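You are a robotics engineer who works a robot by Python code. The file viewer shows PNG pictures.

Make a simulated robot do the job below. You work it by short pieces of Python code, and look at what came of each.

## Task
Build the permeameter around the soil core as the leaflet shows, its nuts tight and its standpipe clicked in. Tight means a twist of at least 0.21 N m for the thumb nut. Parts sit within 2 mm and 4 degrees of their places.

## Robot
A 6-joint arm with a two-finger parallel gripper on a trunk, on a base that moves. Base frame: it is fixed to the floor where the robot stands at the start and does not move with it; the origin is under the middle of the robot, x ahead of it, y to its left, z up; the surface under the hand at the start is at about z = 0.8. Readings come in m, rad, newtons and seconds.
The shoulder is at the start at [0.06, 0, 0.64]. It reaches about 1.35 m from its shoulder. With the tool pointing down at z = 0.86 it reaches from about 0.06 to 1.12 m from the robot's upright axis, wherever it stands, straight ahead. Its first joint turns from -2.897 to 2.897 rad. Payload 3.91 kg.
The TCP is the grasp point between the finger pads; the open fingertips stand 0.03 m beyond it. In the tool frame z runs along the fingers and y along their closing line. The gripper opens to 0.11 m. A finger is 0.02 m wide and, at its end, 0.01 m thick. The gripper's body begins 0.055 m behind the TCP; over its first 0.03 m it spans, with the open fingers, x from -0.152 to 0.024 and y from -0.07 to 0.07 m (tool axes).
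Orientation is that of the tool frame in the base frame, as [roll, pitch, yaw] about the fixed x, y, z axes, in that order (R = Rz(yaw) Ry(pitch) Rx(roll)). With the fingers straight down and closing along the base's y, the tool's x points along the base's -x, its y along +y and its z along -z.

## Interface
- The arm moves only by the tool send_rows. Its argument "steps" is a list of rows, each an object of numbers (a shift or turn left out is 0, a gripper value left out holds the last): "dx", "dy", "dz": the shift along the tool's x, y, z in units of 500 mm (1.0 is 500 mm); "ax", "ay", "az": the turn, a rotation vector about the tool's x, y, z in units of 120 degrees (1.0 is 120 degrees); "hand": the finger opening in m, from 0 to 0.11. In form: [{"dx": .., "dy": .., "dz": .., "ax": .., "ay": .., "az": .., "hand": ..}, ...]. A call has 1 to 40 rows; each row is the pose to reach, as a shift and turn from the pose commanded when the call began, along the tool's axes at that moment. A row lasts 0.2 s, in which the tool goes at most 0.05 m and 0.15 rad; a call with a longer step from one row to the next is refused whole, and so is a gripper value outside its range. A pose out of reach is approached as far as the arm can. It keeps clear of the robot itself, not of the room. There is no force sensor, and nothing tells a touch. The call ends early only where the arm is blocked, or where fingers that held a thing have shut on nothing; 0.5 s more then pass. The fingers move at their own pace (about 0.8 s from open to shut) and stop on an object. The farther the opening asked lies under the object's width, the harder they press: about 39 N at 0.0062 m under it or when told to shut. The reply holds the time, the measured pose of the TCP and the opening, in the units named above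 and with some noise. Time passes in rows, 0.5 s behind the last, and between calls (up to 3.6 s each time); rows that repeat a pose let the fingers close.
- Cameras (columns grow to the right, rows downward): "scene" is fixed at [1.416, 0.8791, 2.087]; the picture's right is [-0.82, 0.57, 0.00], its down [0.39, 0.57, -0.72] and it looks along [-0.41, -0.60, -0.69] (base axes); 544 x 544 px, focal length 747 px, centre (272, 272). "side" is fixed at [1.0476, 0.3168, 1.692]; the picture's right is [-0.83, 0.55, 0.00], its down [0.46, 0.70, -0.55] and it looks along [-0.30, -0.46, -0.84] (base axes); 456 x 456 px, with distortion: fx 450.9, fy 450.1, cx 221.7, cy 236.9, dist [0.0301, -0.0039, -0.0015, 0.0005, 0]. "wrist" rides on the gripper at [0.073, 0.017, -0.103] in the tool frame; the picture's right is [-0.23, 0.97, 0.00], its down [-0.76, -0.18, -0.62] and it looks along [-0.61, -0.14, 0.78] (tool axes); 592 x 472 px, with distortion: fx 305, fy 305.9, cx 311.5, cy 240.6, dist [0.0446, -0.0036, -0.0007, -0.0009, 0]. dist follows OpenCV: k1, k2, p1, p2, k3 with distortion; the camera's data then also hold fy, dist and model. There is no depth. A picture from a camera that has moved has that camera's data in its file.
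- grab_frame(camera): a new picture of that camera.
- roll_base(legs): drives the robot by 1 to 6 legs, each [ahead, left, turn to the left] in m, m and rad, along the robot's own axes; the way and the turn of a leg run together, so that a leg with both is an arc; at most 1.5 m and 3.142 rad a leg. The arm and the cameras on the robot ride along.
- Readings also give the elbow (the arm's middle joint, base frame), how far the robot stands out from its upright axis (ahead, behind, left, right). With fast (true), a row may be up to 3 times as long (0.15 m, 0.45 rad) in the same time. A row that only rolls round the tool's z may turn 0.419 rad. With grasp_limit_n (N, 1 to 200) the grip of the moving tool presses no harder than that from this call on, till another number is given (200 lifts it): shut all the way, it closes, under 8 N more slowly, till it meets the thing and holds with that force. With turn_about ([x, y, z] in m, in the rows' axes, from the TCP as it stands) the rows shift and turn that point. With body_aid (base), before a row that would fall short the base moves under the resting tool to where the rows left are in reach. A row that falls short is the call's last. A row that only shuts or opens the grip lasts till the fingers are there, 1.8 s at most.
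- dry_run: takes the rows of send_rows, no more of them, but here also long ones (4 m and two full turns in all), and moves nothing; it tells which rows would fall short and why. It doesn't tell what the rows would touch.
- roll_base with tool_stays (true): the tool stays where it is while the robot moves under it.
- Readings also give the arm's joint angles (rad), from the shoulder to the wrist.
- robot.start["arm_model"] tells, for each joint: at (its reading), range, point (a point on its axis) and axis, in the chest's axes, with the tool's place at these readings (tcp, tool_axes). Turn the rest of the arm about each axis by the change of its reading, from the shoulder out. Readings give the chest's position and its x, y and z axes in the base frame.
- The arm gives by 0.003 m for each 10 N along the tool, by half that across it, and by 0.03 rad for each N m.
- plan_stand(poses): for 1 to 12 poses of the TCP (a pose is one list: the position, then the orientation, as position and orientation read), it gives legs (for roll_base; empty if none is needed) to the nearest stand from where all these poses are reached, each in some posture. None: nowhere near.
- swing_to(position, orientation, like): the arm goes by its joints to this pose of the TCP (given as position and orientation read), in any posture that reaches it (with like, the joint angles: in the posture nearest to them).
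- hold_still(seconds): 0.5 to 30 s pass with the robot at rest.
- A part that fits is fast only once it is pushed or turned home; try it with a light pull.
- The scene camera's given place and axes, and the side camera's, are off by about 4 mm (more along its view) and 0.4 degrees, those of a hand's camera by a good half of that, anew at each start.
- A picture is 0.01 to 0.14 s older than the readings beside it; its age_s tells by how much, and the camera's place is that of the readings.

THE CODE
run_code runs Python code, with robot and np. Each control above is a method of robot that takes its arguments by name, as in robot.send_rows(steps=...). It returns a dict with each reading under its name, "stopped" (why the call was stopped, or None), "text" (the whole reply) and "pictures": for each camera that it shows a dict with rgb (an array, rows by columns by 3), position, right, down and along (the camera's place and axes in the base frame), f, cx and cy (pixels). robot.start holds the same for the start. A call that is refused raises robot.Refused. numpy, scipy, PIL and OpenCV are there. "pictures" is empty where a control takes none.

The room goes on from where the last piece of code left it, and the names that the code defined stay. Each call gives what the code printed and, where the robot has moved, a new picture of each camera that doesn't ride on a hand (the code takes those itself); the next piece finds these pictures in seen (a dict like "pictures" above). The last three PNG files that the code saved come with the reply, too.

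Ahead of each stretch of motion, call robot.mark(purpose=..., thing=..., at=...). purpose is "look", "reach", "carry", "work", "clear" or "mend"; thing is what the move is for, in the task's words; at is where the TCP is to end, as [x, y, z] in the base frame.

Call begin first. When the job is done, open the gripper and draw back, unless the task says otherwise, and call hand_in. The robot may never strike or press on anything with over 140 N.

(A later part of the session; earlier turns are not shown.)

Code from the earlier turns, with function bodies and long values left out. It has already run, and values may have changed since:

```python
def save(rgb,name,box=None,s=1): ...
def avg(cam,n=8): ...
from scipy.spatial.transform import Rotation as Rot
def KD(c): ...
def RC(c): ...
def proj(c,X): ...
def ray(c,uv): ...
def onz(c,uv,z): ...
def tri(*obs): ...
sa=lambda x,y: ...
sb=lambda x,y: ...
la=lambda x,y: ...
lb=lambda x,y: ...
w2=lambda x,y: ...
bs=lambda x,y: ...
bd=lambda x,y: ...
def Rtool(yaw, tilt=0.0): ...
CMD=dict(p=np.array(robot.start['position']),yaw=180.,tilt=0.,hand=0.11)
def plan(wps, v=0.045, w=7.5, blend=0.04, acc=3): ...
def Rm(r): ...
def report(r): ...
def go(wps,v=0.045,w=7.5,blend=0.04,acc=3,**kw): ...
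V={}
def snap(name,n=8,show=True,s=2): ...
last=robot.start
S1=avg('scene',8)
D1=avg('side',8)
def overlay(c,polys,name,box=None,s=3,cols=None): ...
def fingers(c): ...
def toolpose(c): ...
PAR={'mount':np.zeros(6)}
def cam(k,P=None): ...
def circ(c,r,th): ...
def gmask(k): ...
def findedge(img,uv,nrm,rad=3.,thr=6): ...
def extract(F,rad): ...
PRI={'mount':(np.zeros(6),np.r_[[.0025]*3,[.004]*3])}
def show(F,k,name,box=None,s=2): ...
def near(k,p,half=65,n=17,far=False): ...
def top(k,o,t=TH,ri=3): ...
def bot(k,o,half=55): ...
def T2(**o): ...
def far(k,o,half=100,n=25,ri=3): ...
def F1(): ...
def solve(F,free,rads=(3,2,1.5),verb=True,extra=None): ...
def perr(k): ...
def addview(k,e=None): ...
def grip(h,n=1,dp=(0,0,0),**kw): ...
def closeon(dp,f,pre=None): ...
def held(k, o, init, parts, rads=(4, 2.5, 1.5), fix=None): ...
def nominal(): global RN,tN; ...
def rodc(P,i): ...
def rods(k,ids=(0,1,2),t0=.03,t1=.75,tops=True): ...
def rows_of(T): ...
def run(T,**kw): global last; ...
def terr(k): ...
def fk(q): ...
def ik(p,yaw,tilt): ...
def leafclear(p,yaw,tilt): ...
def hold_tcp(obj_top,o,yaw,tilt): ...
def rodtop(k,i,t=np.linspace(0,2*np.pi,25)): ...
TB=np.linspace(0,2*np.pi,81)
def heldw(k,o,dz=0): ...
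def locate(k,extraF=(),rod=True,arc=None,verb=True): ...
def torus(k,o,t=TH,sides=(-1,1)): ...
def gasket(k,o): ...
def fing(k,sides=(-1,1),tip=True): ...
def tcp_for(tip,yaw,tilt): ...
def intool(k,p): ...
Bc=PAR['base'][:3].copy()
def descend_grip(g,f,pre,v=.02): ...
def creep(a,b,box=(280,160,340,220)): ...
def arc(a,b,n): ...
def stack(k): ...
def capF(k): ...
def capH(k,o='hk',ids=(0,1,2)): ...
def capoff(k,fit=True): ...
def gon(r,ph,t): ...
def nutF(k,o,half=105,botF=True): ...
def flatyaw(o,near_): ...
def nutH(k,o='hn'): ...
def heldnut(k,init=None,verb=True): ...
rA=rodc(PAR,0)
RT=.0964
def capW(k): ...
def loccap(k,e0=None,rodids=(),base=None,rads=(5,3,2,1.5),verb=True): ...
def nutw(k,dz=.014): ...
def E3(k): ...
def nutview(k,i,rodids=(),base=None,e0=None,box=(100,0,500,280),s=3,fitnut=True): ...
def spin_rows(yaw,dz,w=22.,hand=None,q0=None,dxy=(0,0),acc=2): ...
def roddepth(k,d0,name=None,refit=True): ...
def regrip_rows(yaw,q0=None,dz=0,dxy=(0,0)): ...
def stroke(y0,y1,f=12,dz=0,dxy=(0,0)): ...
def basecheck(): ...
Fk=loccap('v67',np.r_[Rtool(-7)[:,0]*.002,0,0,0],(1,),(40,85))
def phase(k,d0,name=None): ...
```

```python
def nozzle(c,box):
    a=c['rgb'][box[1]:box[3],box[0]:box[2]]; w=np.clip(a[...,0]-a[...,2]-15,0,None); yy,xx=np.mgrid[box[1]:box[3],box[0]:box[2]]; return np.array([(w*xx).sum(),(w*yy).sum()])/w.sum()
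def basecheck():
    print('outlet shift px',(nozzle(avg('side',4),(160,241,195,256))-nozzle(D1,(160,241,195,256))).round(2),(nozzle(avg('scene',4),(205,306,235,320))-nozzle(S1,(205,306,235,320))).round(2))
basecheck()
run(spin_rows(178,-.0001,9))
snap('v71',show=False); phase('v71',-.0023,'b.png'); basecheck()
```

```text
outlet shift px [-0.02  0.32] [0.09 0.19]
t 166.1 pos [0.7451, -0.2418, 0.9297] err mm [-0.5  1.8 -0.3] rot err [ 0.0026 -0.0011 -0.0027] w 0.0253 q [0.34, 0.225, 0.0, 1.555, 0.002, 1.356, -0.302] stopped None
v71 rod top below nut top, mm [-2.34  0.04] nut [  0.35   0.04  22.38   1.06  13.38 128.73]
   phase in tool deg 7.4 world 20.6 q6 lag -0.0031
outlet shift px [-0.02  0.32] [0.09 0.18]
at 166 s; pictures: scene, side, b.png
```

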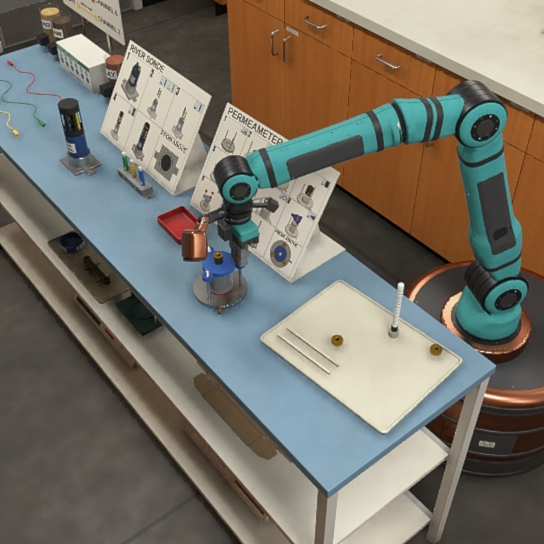

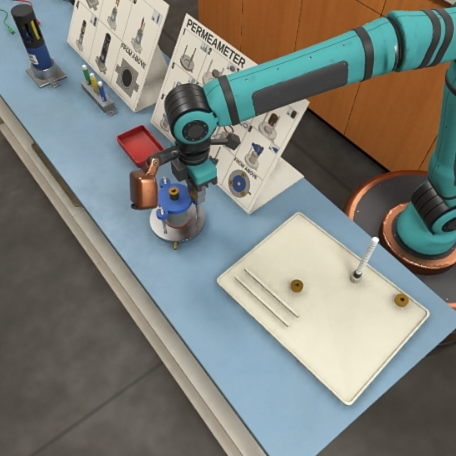

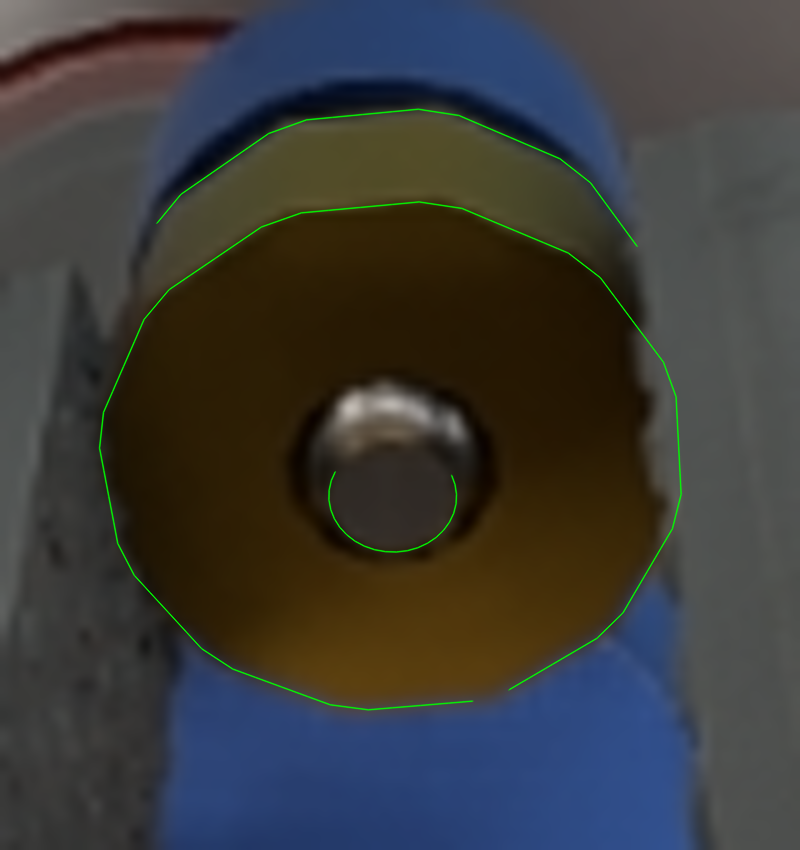

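```python
D1b=avg('side',8); S1b=avg('scene',8)
def basecheck():
    a=(nozzle(avg('side',4),(160,241,195,256))-nozzle(D1b,(160,241,195,256))); b=(nozzle(avg('scene',4),(205,306,235,320))-nozzle(S1b,(205,306,235,320))); print('outlet shift px',a.round(2),b.round(2)); return np.abs(b).max()
NV=[72]
def nk(): NV[0]+=1; k='v%d'%NV[0]; snap(k,show=False); return k
def lag(): return np.radians(180-CMD['yaw'])-last['joint angles'][0]-last['joint angles'][6]
d=-.0024
while CMD['yaw']-25>=-8:
    run(spin_rows(CMD['yaw']-25,-.0001,9)); k=nk(); ph,d=phase(k,d,'b.png'); b=basecheck()
    if abs(ph-7.4)>1.2 or last['width']>.0258 or lag()>.006 or b>.4: break
```

```text
t 167.4 pos [0.745, -0.242, 0.9297] err mm [-0.6  1.6 -0.2] rot err [ 0.0014 -0.0052 -0.0033] w 0.0253 q [0.34, 0.225, 0.0, 1.557, 0.003, 1.353, 0.133] stopped None
v73 rod top below nut top, mm [-2.26  0.01] nut [  0.69   0.16  21.69   2.81  11.5  125.66]
   phase in tool deg 7.2 world 25.8 q6 lag -0.0018
outlet shift px [-0.01 -0.02] [0. 0.]
t 168.7 pos [0.7453, -0.2434, 0.9295] err mm [-0.3  0.2 -0.3] rot err [ 0.0024 -0.0014 -0.005 ] w 0.0253 q [0.34, 0.225, 0.0, 1.555, 0.003, 1.354, 0.571] stopped None
v74 rod top below nut top, mm [-2.25  0.02] nut [  0.79   0.16  21.54   2.73   4.32 121.5 ]
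   phase in tool deg 7.0 world 1.0 q6 lag -0.0034
outlet shift px [0.01 0.02] [0.  0.1]
t 169.8 pos [0.7451, -0.2435, 0.9294] err mm [-0.5  0.1 -0.3] rot err [ 0.0025 -0.0021  0.0013] w 0.0253 q [0.34, 0.225, 0.0, 1.557, 0.003, 1.354, 1.002] stopped None
v75 rod top below nut top, mm [-2.51 -0.06] nut [  0.73   0.18  21.69  -1.45   8.81 127.4 ]
   phase in tool deg 7.3 world 5.7 q6 lag 0.0019
outlet shift px [ 0.03 -0.1 ] [0.02 0.02]
t 171.2 pos [0.7449, -0.2435, 0.9293] err mm [-0.7  0.1 -0.3] rot err [ 0.0036 -0.0024 -0.0034] w 0.0253 q [0.34, 0.225, 0.0, 1.557, 0.003, 1.354, 1.442] stopped None
v76 rod top below nut top, mm [-2.43  0.08] nut [  1.8    0.32  19.82   2.38  42.41 131.78]
   phase in tool deg 7.6 world 10.4 q6 lag -0.0018
outlet shift px [ 0.02 -0.16] [ 0.   -0.01]
t 172.4 pos [0.7448, -0.2434, 0.9292] err mm [-0.8  0.2 -0.3] rot err [ 0.0018 -0.0009 -0.004 ] w 0.0253 q [0.34, 0.225, 0.0, 1.557, 0.002, 1.354, 1.878] stopped None
v77 rod top below nut top, mm [-2.71  0.11] nut [  0.47  -0.04  22.23   1.78   6.25 114.52]
   phase in tool deg 6.6 world 16.4 q6 lag -0.0014
outlet shift px [ 0.   -0.21] [ 0.01 -0.03]
t 173.8 pos [0.7448, -0.2417, 0.9297] err mm [-0.8  1.9  0.3] rot err [-0.0019  0.0001 -0.0027] w 0.0253 q [0.339, 0.225, 0.0, 1.557, -0.003, 1.356, 2.316] stopped None
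v78 rod top below nut top, mm [-2.75 -0.03] nut [  0.22   0.    22.64   2.23   1.56 122.85]
   phase in tool deg 7.0 world 21.0 q6 lag -0.0021
outlet shift px [ 0.05 -0.3 ] [-0.02 -0.17]
t 174.9 pos [0.7449, -0.2415, 0.9296] err mm [-0.7  2.1  0.3] rot err [-0.0027  0.0019  0.0036] w 0.0253 q [0.339, 0.225, 0.0, 1.557, -0.002, 1.356, 2.747] stopped None
v79 rod top below nut top, mm [-2.89  0.06] nut [  0.18   0.01  22.6    0.92   0.76 127.86]
   phase in tool deg 7.3 world 25.7 q6 lag 0.0032
outlet shift px [ 0.04 -0.26] [-0.03 -0.23]
at 175 s; pictures: scene, side, b.png
```

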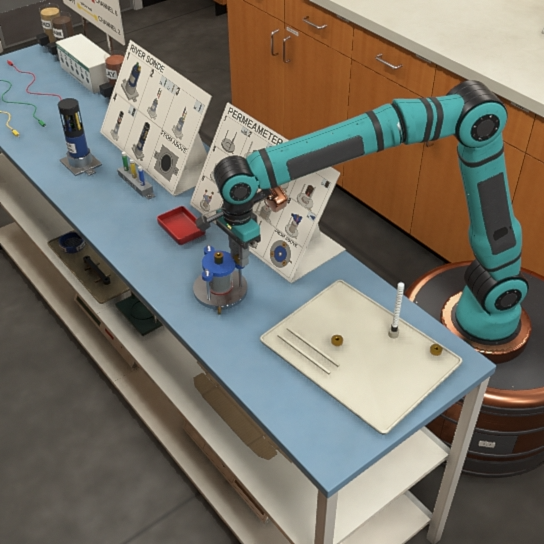

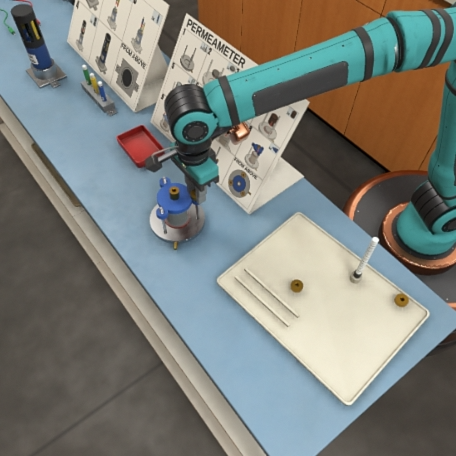

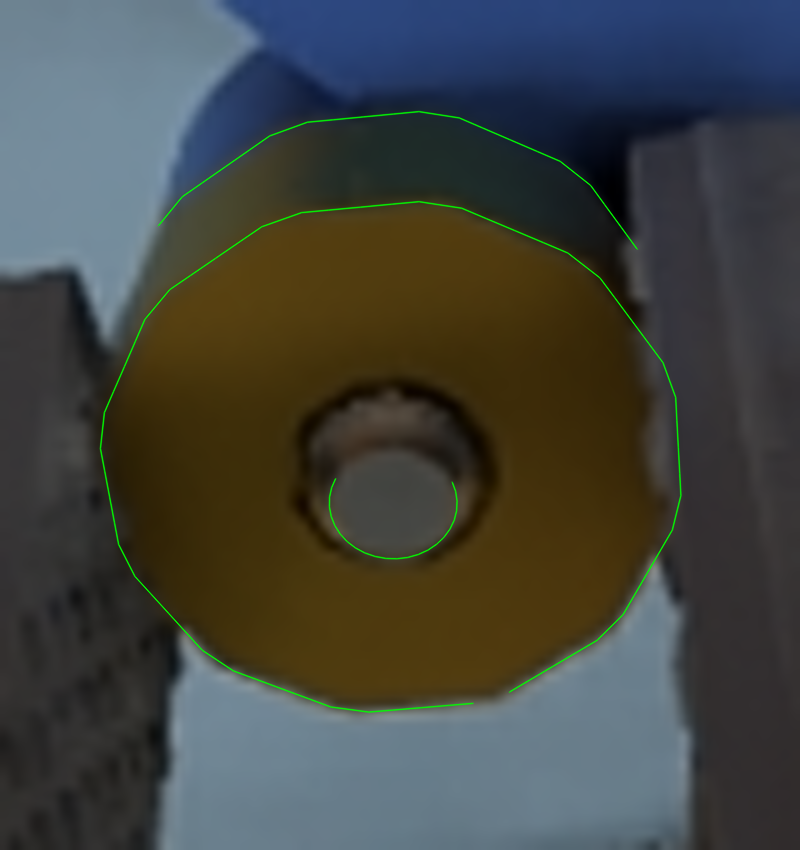

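```python
def capT(k):
    def wrap(fn):
        def g(P,c,t):
            X=fn(P,c,t); d=X-P['cap2'][:3]; return P['cap2'][:3]+P['ct'][:3]+d@Rot.from_rotvec(P['ct'][3:]).as_matrix().T
        return g
    return [(k,wrap(fn),t,m) for k,fn,t,m in capW(k)]
def captilt(k,rodids,base,own=0):
    PAR['ct']=np.zeros(6); PRI['ct']=(np.zeros(6),np.r_[[.002]*3,[.03]*3])
    c=V[k]; e0=np.r_[c['cmd']['p']+[.0012,.0009,-.0003]-toolpose(c)[0],0,0,0]
    loccap(k,e0,rodids,base,verb=False)
    Fk=capT(k)+[rodtop(k,i) for i in rodids]+[top(k,'base',arc(*base,20))]+([rodtop(k,own)] if own is not None else [])
    solve(Fk,['e_'+k,'ct'],(3,2,1.5)); terr(k)
    print('lug dz',[((PAR['ct'][:3]+np.cross(PAR['ct'][3:],rodc(PAR,i)-Bc))[2]*1e3).round(2) for i in range(3)]); return Fk
for k in('v64','v67','v79'): Fk=captilt(k,(1,),(45,90))
show(Fk,'v79','w.png',(150,0,592,260),3)
```

```text
v64 tip err mm [ 1.71  0.86 -0.21] rot [-0.0003 -0.0023 -0.0074]
e_v64 [ 3.36  0.05  0.19  1.25 -1.57 -1.08] +- [0.12 0.1  0.15 1.61 2.1  1.35]
ct [-0.12 -0.06 -0.03 -2.36 -2.77  1.  ] +- [0.09 0.07 0.2  2.4  3.11 1.98]
{'v64': (146, 0.11)}
v64 tip err mm [ 1.56  0.77 -0.29] rot [-0.0006 -0.0039 -0.0063]
lug dz [np.float64(-0.21), np.float64(0.08), np.float64(0.04)]
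v67 tip err mm [ 1.04  0.95 -0.71] rot [-0.0019 -0.0023 -0.0044]
e_v67 [ 2.49 -2.44 -0.27 -0.43  0.25 -2.05] +- [0.11 0.09 0.14 1.54 2.05 1.29]
ct [-0.09 -0.06 -0.01 -2.03 -3.09 -0.11] +- [0.09 0.07 0.19 2.38 3.16 2.12]
{'v67': (144, 0.11)}
v67 tip err mm [ 0.93  0.9  -0.76] rot [-0.0021 -0.0035 -0.0038]
lug dz [np.float64(-0.19), np.float64(0.08), np.float64(0.09)]
v79 tip err mm [ 0.89  1.02 -0.69] rot [-0.0025 -0.0003  0.0006]
e_v79 [ 2.35 -2.3  -0.55  1.36  0.19 -0.42] +- [0.13 0.11 0.16 1.6  2.37 1.41]
ct [ -0.56   0.06   1.11 -25.33 -36.68  -0.66] +- [0.09 0.09 0.19 2.38 3.32 2.2 ]
{'v79': (146, 0.12)}
v79 tip err mm [ 0.63  0.93 -0.47] rot [-0.0018  0.0022  0.0033]
lug dz [np.float64(-1.12), np.float64(2.24), np.float64(2.21)]
at 175 s; pictures: w.png
```

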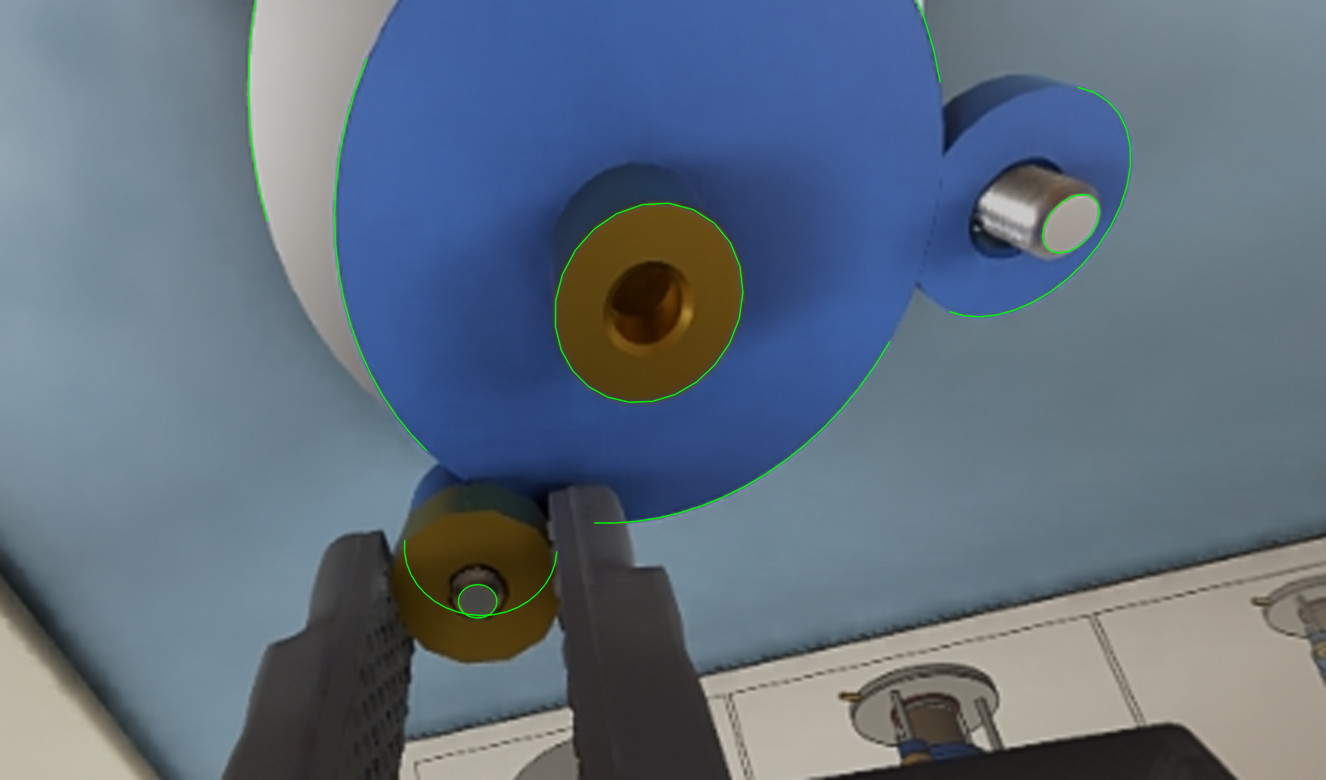

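```python
for k,ri,b in(('v78',(1,),(45,100)),('v77',(2,),(60,110)),('v76',(2,),(70,140))):
    print(k,V[k]['cmd']['yaw']); Fk=captilt(k,ri,b); show(Fk,k,k+'.png',(0,0,592,300),2)
```

```text
v78 28.0
v78 tip err mm [ 0.81  0.91 -0.59] rot [-0.0031 -0.0021 -0.005 ]
e_v78 [ 2.42 -0.68 -1.24  2.14 -0.52 -1.11] +- [0.14 0.11 0.16 1.42 2.68 1.55]
ct [ -0.54  -0.26   0.61 -22.46 -35.55  -1.13] +- [0.09 0.14 0.23 2.52 3.43 2.28]
{'v78': (138, 0.12)}
v78 tip err mm [ 0.59  0.81 -0.51] rot [-0.0026 -0.0009 -0.0032]
lug dz [np.float64(-1.5), np.float64(1.6), np.float64(1.71)]
v77 53.0
v77 tip err mm [ 1.    0.12 -1.7 ] rot [ 0.0067  0.0025 -0.0039]
e_v77 [ 1.79 -0.42 -0.13  1.19  0.03 -1.38] +- [0.1  0.11 0.16 1.2  2.57 1.47]
ct [ -0.46  -0.11   0.56 -14.17 -25.13   0.51] +- [0.07 0.21 0.31 2.65 3.46 2.04]
{'v77': (140, 0.16)}
v77 tip err mm [ 0.65  0.71 -0.56] rot [ 0.0017 -0.0011 -0.0045]
lug dz [np.float64(-0.88), np.float64(1.18), np.float64(1.38)]
v76 78.0
v76 tip err mm [ 1.05  0.26 -0.97] rot [ 0.007   0.0007 -0.0028]
e_v76 [ 2.93 -0.62 -0.71  1.88 -0.49 -1.23] +- [0.09 0.12 0.16 1.22 1.81 1.36]
ct [ -0.37   0.06   0.58  -9.15 -14.24  -5.79] +- [0.11 0.19 0.28 3.5  4.2  3.99]
{'v76': (124, 0.15)}
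v76 tip err mm [ 0.76  0.65 -0.52] rot [ 0.0033 -0.0028 -0.0031]
lug dz [np.float64(-0.27), np.float64(0.98), np.float64(1.02)]
at 175 s; pictures: v78.png, v77.png, v76.png
```

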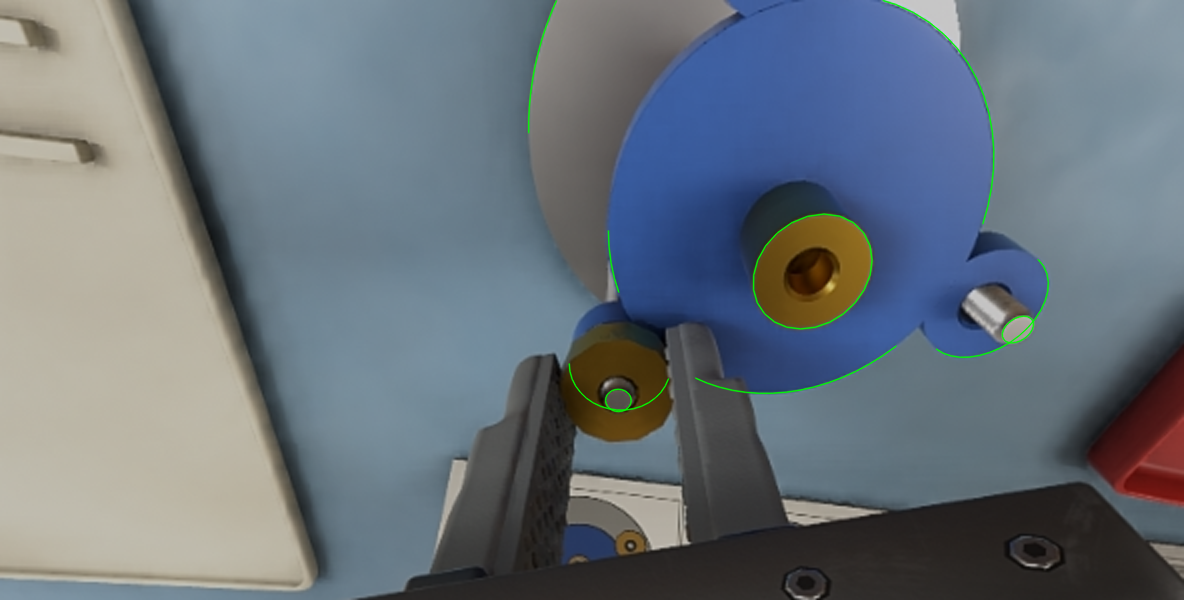

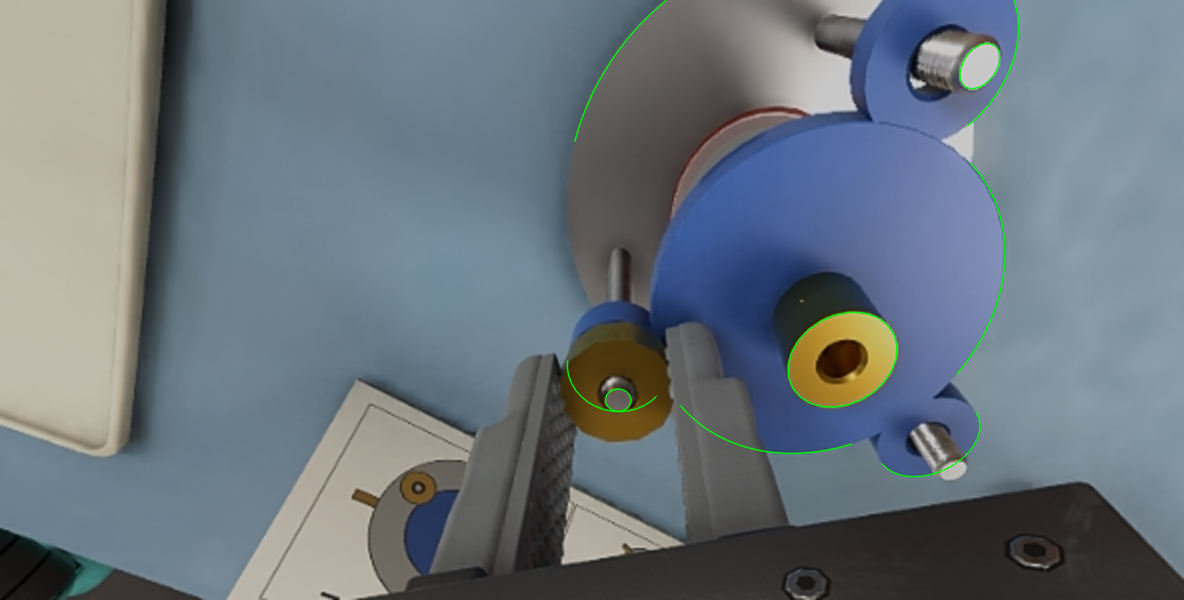

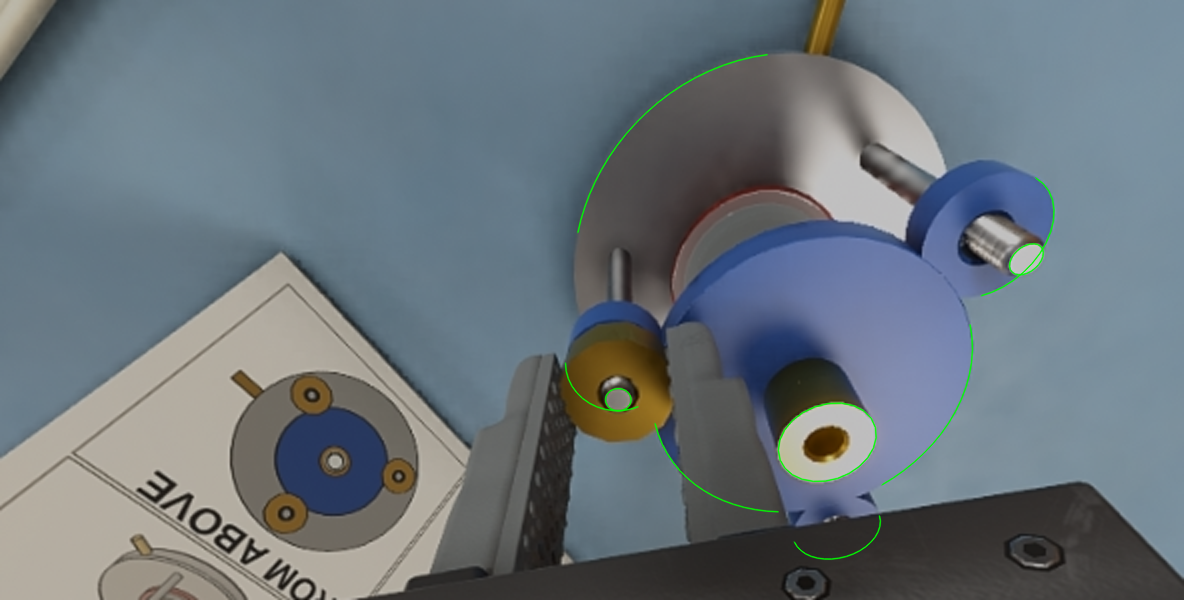

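```python
robot.mark(purpose='mend',thing='thumb nut',at=(CMD['p']+[0,0,.0005]).tolist())
A=spin_rows(125,.0005,20); q=A[-1].copy(); q[5]=.04
run(np.r_[A,[q]]); k=nk(); phase(k,-.0025); NUT={0:dict(p=CMD['p'].copy(),flat=125.)}
y2=flatyaw('N2',185); g=tcp_for(PAR['N2'][:3]-[0,0,.011],y2,0); print(y2)
robot.mark(purpose='reach',thing='thumb nut',at=g.tolist())
go([(CMD['p']+[0,0,.055],),(g+[0,0,.09],y2,0,.044),(g+[-.0008,0.0004,.026],)],v=.045,blend=.025)
k=nk(); addview(k); Fk=nutF(k,'N2',181); solve(Fk,['e_'+k],(6,4,2,1.5)); terr(k); d=intool(k,PAR['N2']); print(d)
show(Fk,k,'w.png',(150,30,550,280),3); save(avg('side',8)['rgb'],'a.png',(140,165,220,255),10)
```

```text
t 177.1 pos [0.7463, -0.2424, 0.9309] err mm [0.7 1.2 1.1] rot err [-0.0052  0.0056  0.0023] w 0.0394 q [0.339, 0.227, 0.0, 1.553, -0.003, 1.36, 0.62] stopped None
v80 rod top below nut top, mm [-2.37  0.09] nut [  1.03  -0.26  21.41   0.19   0.14 226.94]
   phase in tool deg 13.0 world 22.0 q6 lag 0.0009
176.16625916127023
t 180.2 pos [0.6644, 0.0333, 0.8653] err mm [2.6 2.2 0.1] rot err [-0.0005 -0.001  -0.0067] w 0.0426 q [-0.056, 0.047, 0.0, 1.897, 0.002, 1.194, 0.129] stopped None
e_v81 [-0.49 -0.85 -0.38 -0.24  0.08 -0.07] +- [0.18 0.12 0.38 1.97 1.96 1.99]
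{'v81': (64, 0.06)}
v81 tip err mm [1.31 1.92 0.12] rot [ 0.0013 -0.0012 -0.005 ]
[ 0.0004 -0.0024  0.0484]
at 180 s; pictures: scene, side, w.png, a.png
```

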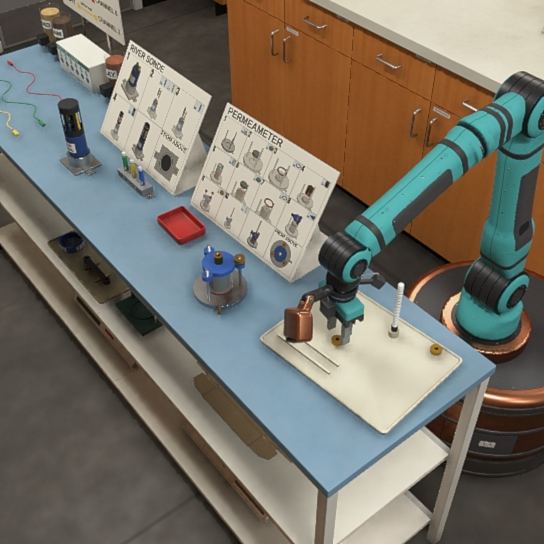

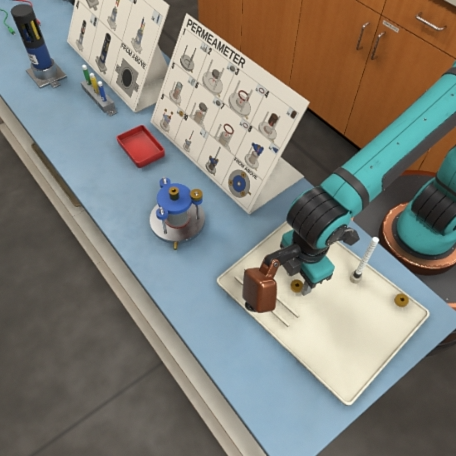

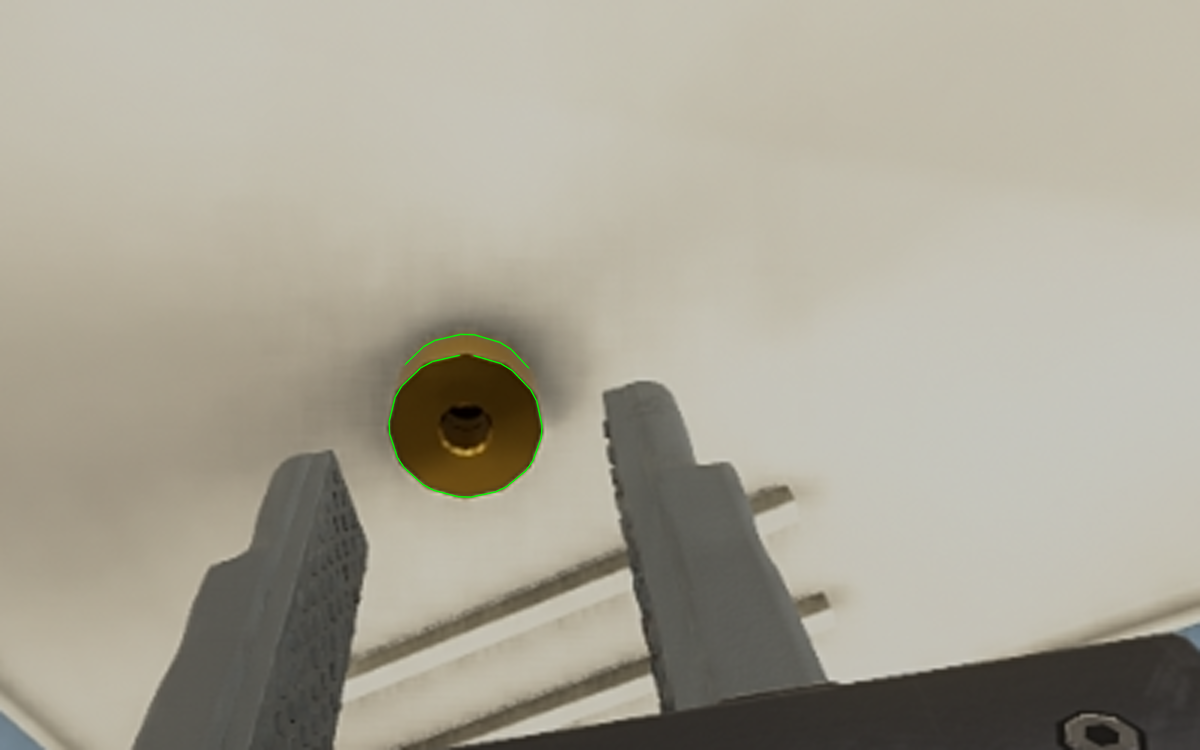

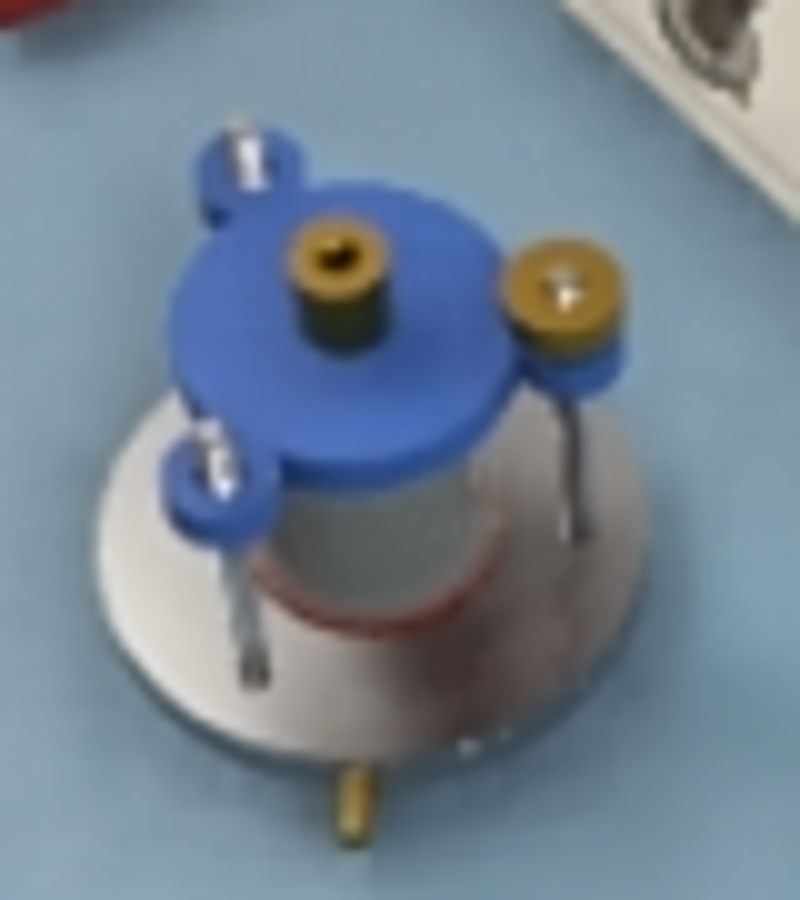

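```python
def picknut(o,d):
    R=Rtool(CMD['yaw']); go([(CMD['p']+R@(d-[-.0004,0,.0224]),None,0,.038)],v=.015,acc=2)
    k=nk(); addview(k); Fk=nutF(k,o,181); solve(Fk,['e_'+k],(6,4,2,1.5),False); d=intool(k,PAR[o]); print('nut in tool',d)
    assert np.abs(d-[-.0004,0,.0224]).max()<.003
    closeon(R@((d-[-.0004,0,.0224])*[.7,.5,.5]),12)
    k=nk(); heldnut(k,[-.0004,0,.0224,0,0,0]); assert .024<last['width']<.0285
def occluders(k,nuts):
    L=[(Bc,.0405,.0678,.0798),(Bc,.0115,.079,.1022),(Bc,.0315,0,.068)]
    L+=[(rodc(PAR,i),.0135,.0678,.0798) for i in range(3)]+[(rodc(PAR,i),.0042,0,.0964) for i in range(3)]+[(rodc(PAR,i),.0145,.084,.094) for i in nuts]
    L=[(p[:2],r,Bc[2]+a,Bc[2]+b) for p,r,a,b in L]
    if V[k]['width']<.03: p=nutw(k,0); L.append((p[:2],.016,p[2]-.011,p[2]+.001))
    return L
def visible(Fs,L,eps=.0013):
    out=[]
    for k,fn,t,m in Fs:
        c=cam(k); X=fn(PAR,c,t); D=c['position']-X; ok=np.ones(len(t),bool)
        for p,r,a,b in L:
            s0=np.clip((a+.0003-X[:,2])/D[:,2],0,1); s1=np.clip((b-.0003-X[:,2])/D[:,2],0,1)
            s=np.clip(((p-X[:,:2])*D[:,:2]).sum(1)/(D[:,:2]**2).sum(1),s0,s1)
            ok&=~((s1>s0)&(np.linalg.norm(X[:,:2]+s[:,None]*D[:,:2]-p,axis=1)<r-eps))
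        if ok.sum()>1: out.append((k,fn,t[ok],True))
    return out
def locasm(k,nuts,tilt=False,name='w.png',e0=None,own=None):
    c=V[k]
    if e0 is None: e0=np.r_[(c['cmd']['p']+[.0012,.0006,-.0005]+c['tcp']+[.001,-.001,0])/2-toolpose(c)[0],0,0,0]
    addview(k,e0); PRI['e_'+k]=(PAR['e_'+k].copy(),np.r_[[.0015]*3,[.003]*3]); PAR['ct']=np.zeros(6); PRI['ct']=(np.zeros(6),np.r_[[.001]*3,[.02]*3] if tilt else np.r_[[.0003]*3,[.004]*3])
    def FS(): return visible(capT(k)+[top(k,'base',TB)]+[rodtop(k,i) for i in range(3)]+rods(k,tops=False),occluders(k,nuts))
    solve(FS(),['e_'+k],(5,3),False); Fk=FS(); solve(Fk,['e_'+k,'ct'],(2.5,1.5)); terr(k)
    if name: c=cam(k); overlay(c,[p[None] for _,fn,t,m in Fk for p in proj(c,fn(PAR,c,t))],name,(0,0,592,300),2.5)
def nutrel(k,i):
    d=nutw(k)-rodc(PAR,i)-[0,0,RT]; print('nut bottom - rod top',(d*1e3).round(2)); return d
picknut('N2',d)
rB=rodc(PAR,1); robot.mark(purpose='carry',thing='thumb nut',at=(rB+[0,0,RT+.0026+.0224]).tolist())
h=hold_tcp(rB+[0,0,RT+.014+.005],'hn',318,0)-[.0013,.0008,-.001]
go([(CMD['p']+[0,0,.04],),([.74,-.17,.985],280),([h[0],h[1],.988],318),(h,)],v=.04,w=8.2,blend=.02)
k=nk(); heldnut(k); locasm(k,(0,),True); d=nutrel(k,1); print(last['text'])
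```

```text
t 182.0 pos [0.662, 0.0311, 0.8393] err mm [1.1 2.3 0.1] rot err [0.0007 0.001  0.0003] w 0.0395 q [-0.051, 0.061, 0.0, 1.934, 0.002, 1.145, 0.115] stopped None
nut in tool [-0.0005  0.001   0.0211]
t 183.2 pos [0.6625, 0.0315, 0.8395] err mm [ 1.4  2.2 -0.4] rot err [-0.0016  0.0001  0.0033] w 0.0266 q [-0.052, 0.061, 0.0, 1.932, -0.002, 1.145, 0.119] stopped None
hn [ -0.15  -0.03  21.12  -0.16   4.58 -13.11] +- [ 0.21  0.09  0.43  7.99  7.83 19.41]
{'v83': (53, 0.06)}
t 188.8 pos [0.7832, -0.3217, 0.9515] err mm [ 0.1 -0.2  1.2] rot err [-0.004   0.0009 -0.004 ] w 0.0263 q [0.419, 0.333, 0.0, 1.367, -0.002, 1.436, -2.824] stopped None
hn [ -0.04   0.02  20.83   1.59   3.77 -10.12] +- [ 0.22  0.09  0.44  8.06  8.12 20.09]
{'v84': (52, 0.07)}
e_v84 [ 0.92 -1.73  0.46 -1.63  0.69  1.04] +- [0.22 0.36 0.21 2.44 1.28 2.14]
ct [-0.12  0.05 -0.07  1.36 -6.33 -2.87] +- [ 0.22  0.5   0.44 16.85  8.81  6.71]
{'v84': (118, 0.16)}
v84 tip err mm [ 1.11 -1.87  0.59] rot [-0.0047  0.0002 -0.0039]
nut bottom - rod top [-0.13 -2.8   6.88]
time_s: 188.8
position: [0.7832, -0.3217, 0.9515]
orientation: [3.138, -0.002, -0.737]
width: 0.0263
joint angles: [0.419, 0.333, 0.0, 1.367, -0.002, 1.436, -2.824]
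elbow: [0.2757, -0.0963, 1.1857]
joints allow a turn about the tool's z of: [5.76, -0.175]
robot x, y, heading: [0.0024, -0.0001, 0.001]
stands out: [0.848, 0.305, 0.305, 0.41]
chest position: [0.0629, -0.0009, 0.639]
chest axes: [[1.0, 0.0, -0.0043], [0.0, 1.0, 0.0015], [0.0043, -0.0015, 1.0]]
at 189 s; pictures: scene, side, w.png
```

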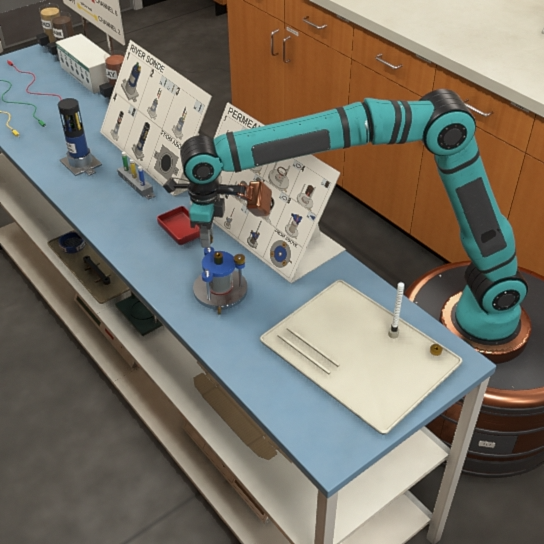

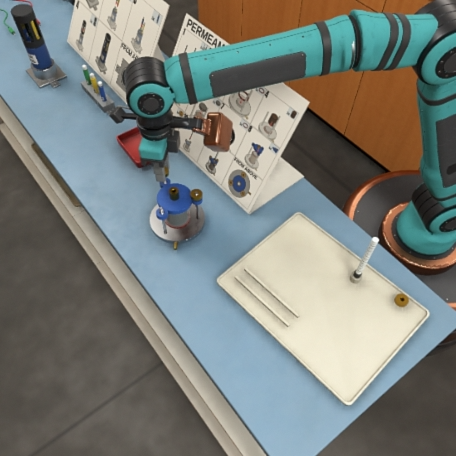

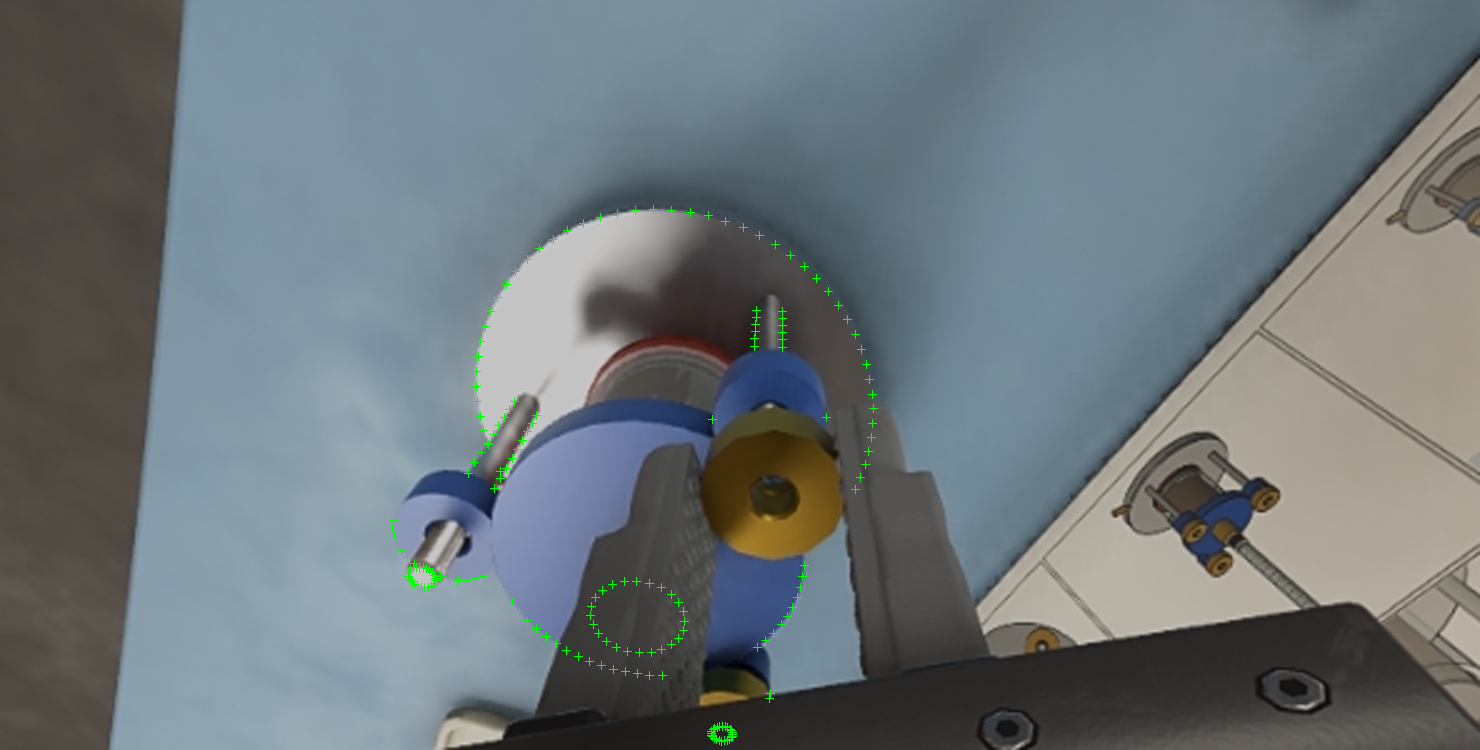

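```python
def capW(k):
    out=[]; cc=cam(k)['position']
    for i in range(3):
        a=PAR['cap2'][3]*20+i*2*np.pi/3
        for dz in(0,.012):
            def fn(P,c,t,i=i,dz=dz):
                a=P['cap2'][3]*20+i*2*np.pi/3; return circ(P['cap2'][:3]+[.05*np.cos(a),.05*np.sin(a),-dz],P['capd'][1],t)
            fn2=lambda P,c,t,dz=dz:circ(P['cap2'][:3]-[0,0,dz],P['capd'][0],t)
            for f,t in((fn,a+arc(-125,125,26)),(fn2,a+arc(22,98,16))):
                if dz: X=f(PAR,None,t); u=(cc-X)[:,:2]; t=t[(u*np.c_[np.cos(t),np.sin(t)]).sum(1)>.025]
                if len(t)>2: out.append((k,f,t,True))
    out.append((k,lambda P,c,t:circ(P['cap2'][:3]+[0,0,P['capd'][3]],P['capd'][2],t),np.linspace(0,2*np.pi,25),True))
    return out
locasm(k,(0,),True,None); d=nutrel(k,1)
p0=CMD['p'].copy(); go([(p0-d*[.8,.8,1]+[0,0,.001],)],v=.003,acc=2)
k=nk(); heldnut(k); locasm(k,(0,)); d=nutrel(k,1)
```

```text
e_v84 [ 0.93 -1.78  0.48 -1.33  0.78  1.15] +- [0.22 0.35 0.21 2.4  1.28 2.13]
ct [ -0.35   0.4   -0.18  -2.63 -10.38  -5.78] +- [0.11 0.25 0.36 5.2  3.97 2.78]
{'v84': (198, 0.18)}
v84 tip err mm [ 1.13 -1.91  0.61] rot [-0.0044  0.0003 -0.0038]
nut bottom - rod top [-0.12 -2.84  6.9 ]
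t 189.8 pos [0.7838, -0.3176, 0.944] err mm [ 0.6  1.6 -0.4] rot err [-0.004   0.0009 -0.004 ] w 0.0263 q [0.414, 0.333, 0.0, 1.379, -0.002, 1.424, -2.819] stopped None
hn [ 0.07  0.04 20.62  2.78  6.49 -4.84] +- [ 0.23  0.1   0.46  8.24  8.36 20.55]
{'v85': (50, 0.08)}
e_v85 [ 3.36 -2.73  0.    0.38  0.99  2.09] +- [0.18 0.25 0.18 1.91 1.16 1.92]
ct [-0.17  0.24  0.08 -1.03 -2.97 -1.  ] +- [0.09 0.17 0.21 3.21 2.78 2.22]
{'v85': (199, 0.16)}
v85 tip err mm [ 2.31 -1.09 -0.2 ] rot [-0.0028  0.0022 -0.0008]
nut bottom - rod top [1.21 0.17 0.4 ]
at 190 s; pictures: scene, side, w.png
```

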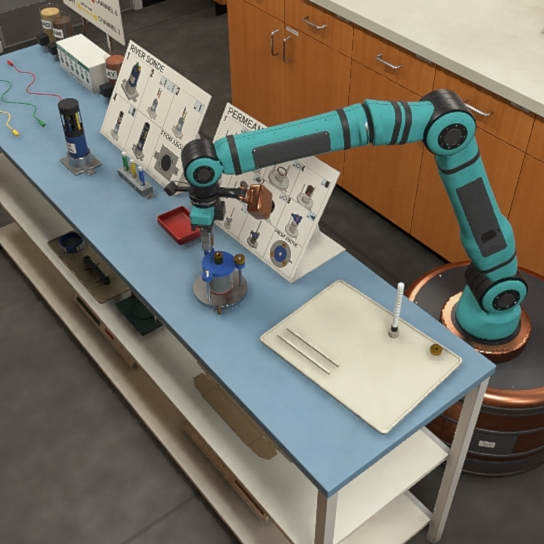

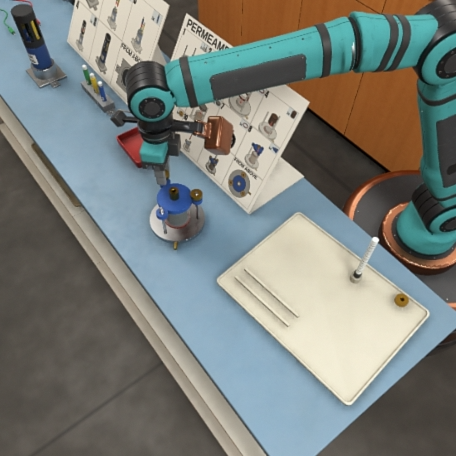

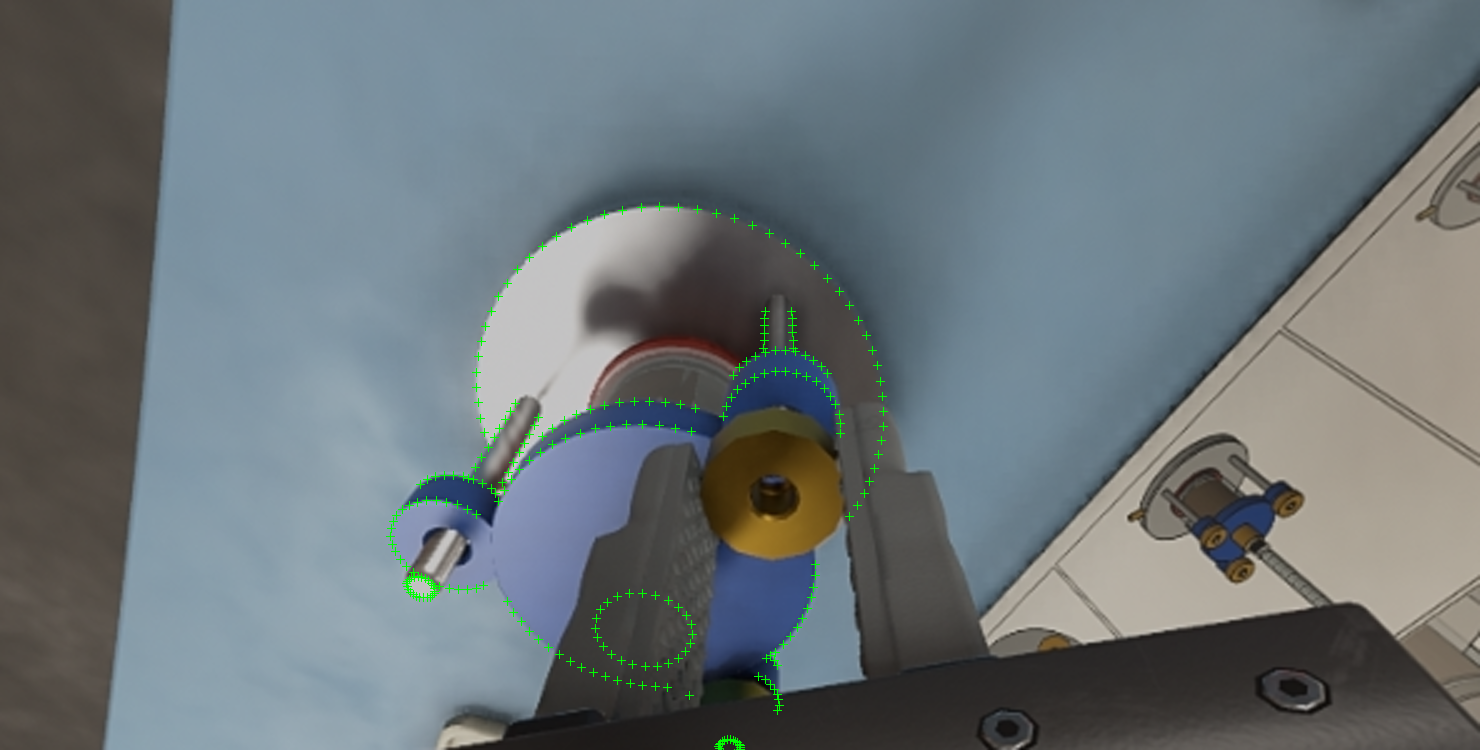

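```python
p0=CMD['p'].copy(); dd=-d*[.9,.9,0]
go([(p0+dd+[0,0,-.0012],),(p0+dd+[0,0,-d[2]-.0117],)],v=.0025,blend=.001,acc=2)
k=nk(); phase(k,.0024,'a.png'); locasm(k,(0,)); d=nutrel(k,1)
```

```text
t 191.1 pos [0.7839, -0.3187, 0.9328] err mm [1.8 0.7 0.5] rot err [-0.0053 -0.0006 -0.004 ] w 0.0255 q [0.415, 0.33, 0.0, 1.401, -0.002, 1.401, -2.82] stopped None
v86 rod top below nut top, mm [2.52 0.03] nut [   0.97    0.06   20.71    1.5     7.77 -128.6 ]
   phase in tool deg -7.4 world 25.4 q6 lag -0.0036
e_v86 [ 2.29 -1.57  0.27 -0.7   1.76  3.14] +- [0.18 0.23 0.17 1.95 1.17 1.94]
ct [-0.24  0.17  0.16 -0.44 -3.48 -3.09] +- [0.1  0.17 0.21 3.27 3.06 2.32]
{'v86': (191, 0.2)}
v86 tip err mm [ 1.91 -0.96  0.99] rot [-0.0037  0.0009 -0.0003]
nut bottom - rod top [  0.38  -0.47 -10.6 ]
at 191 s; pictures: scene, side, a.png, w.png
```

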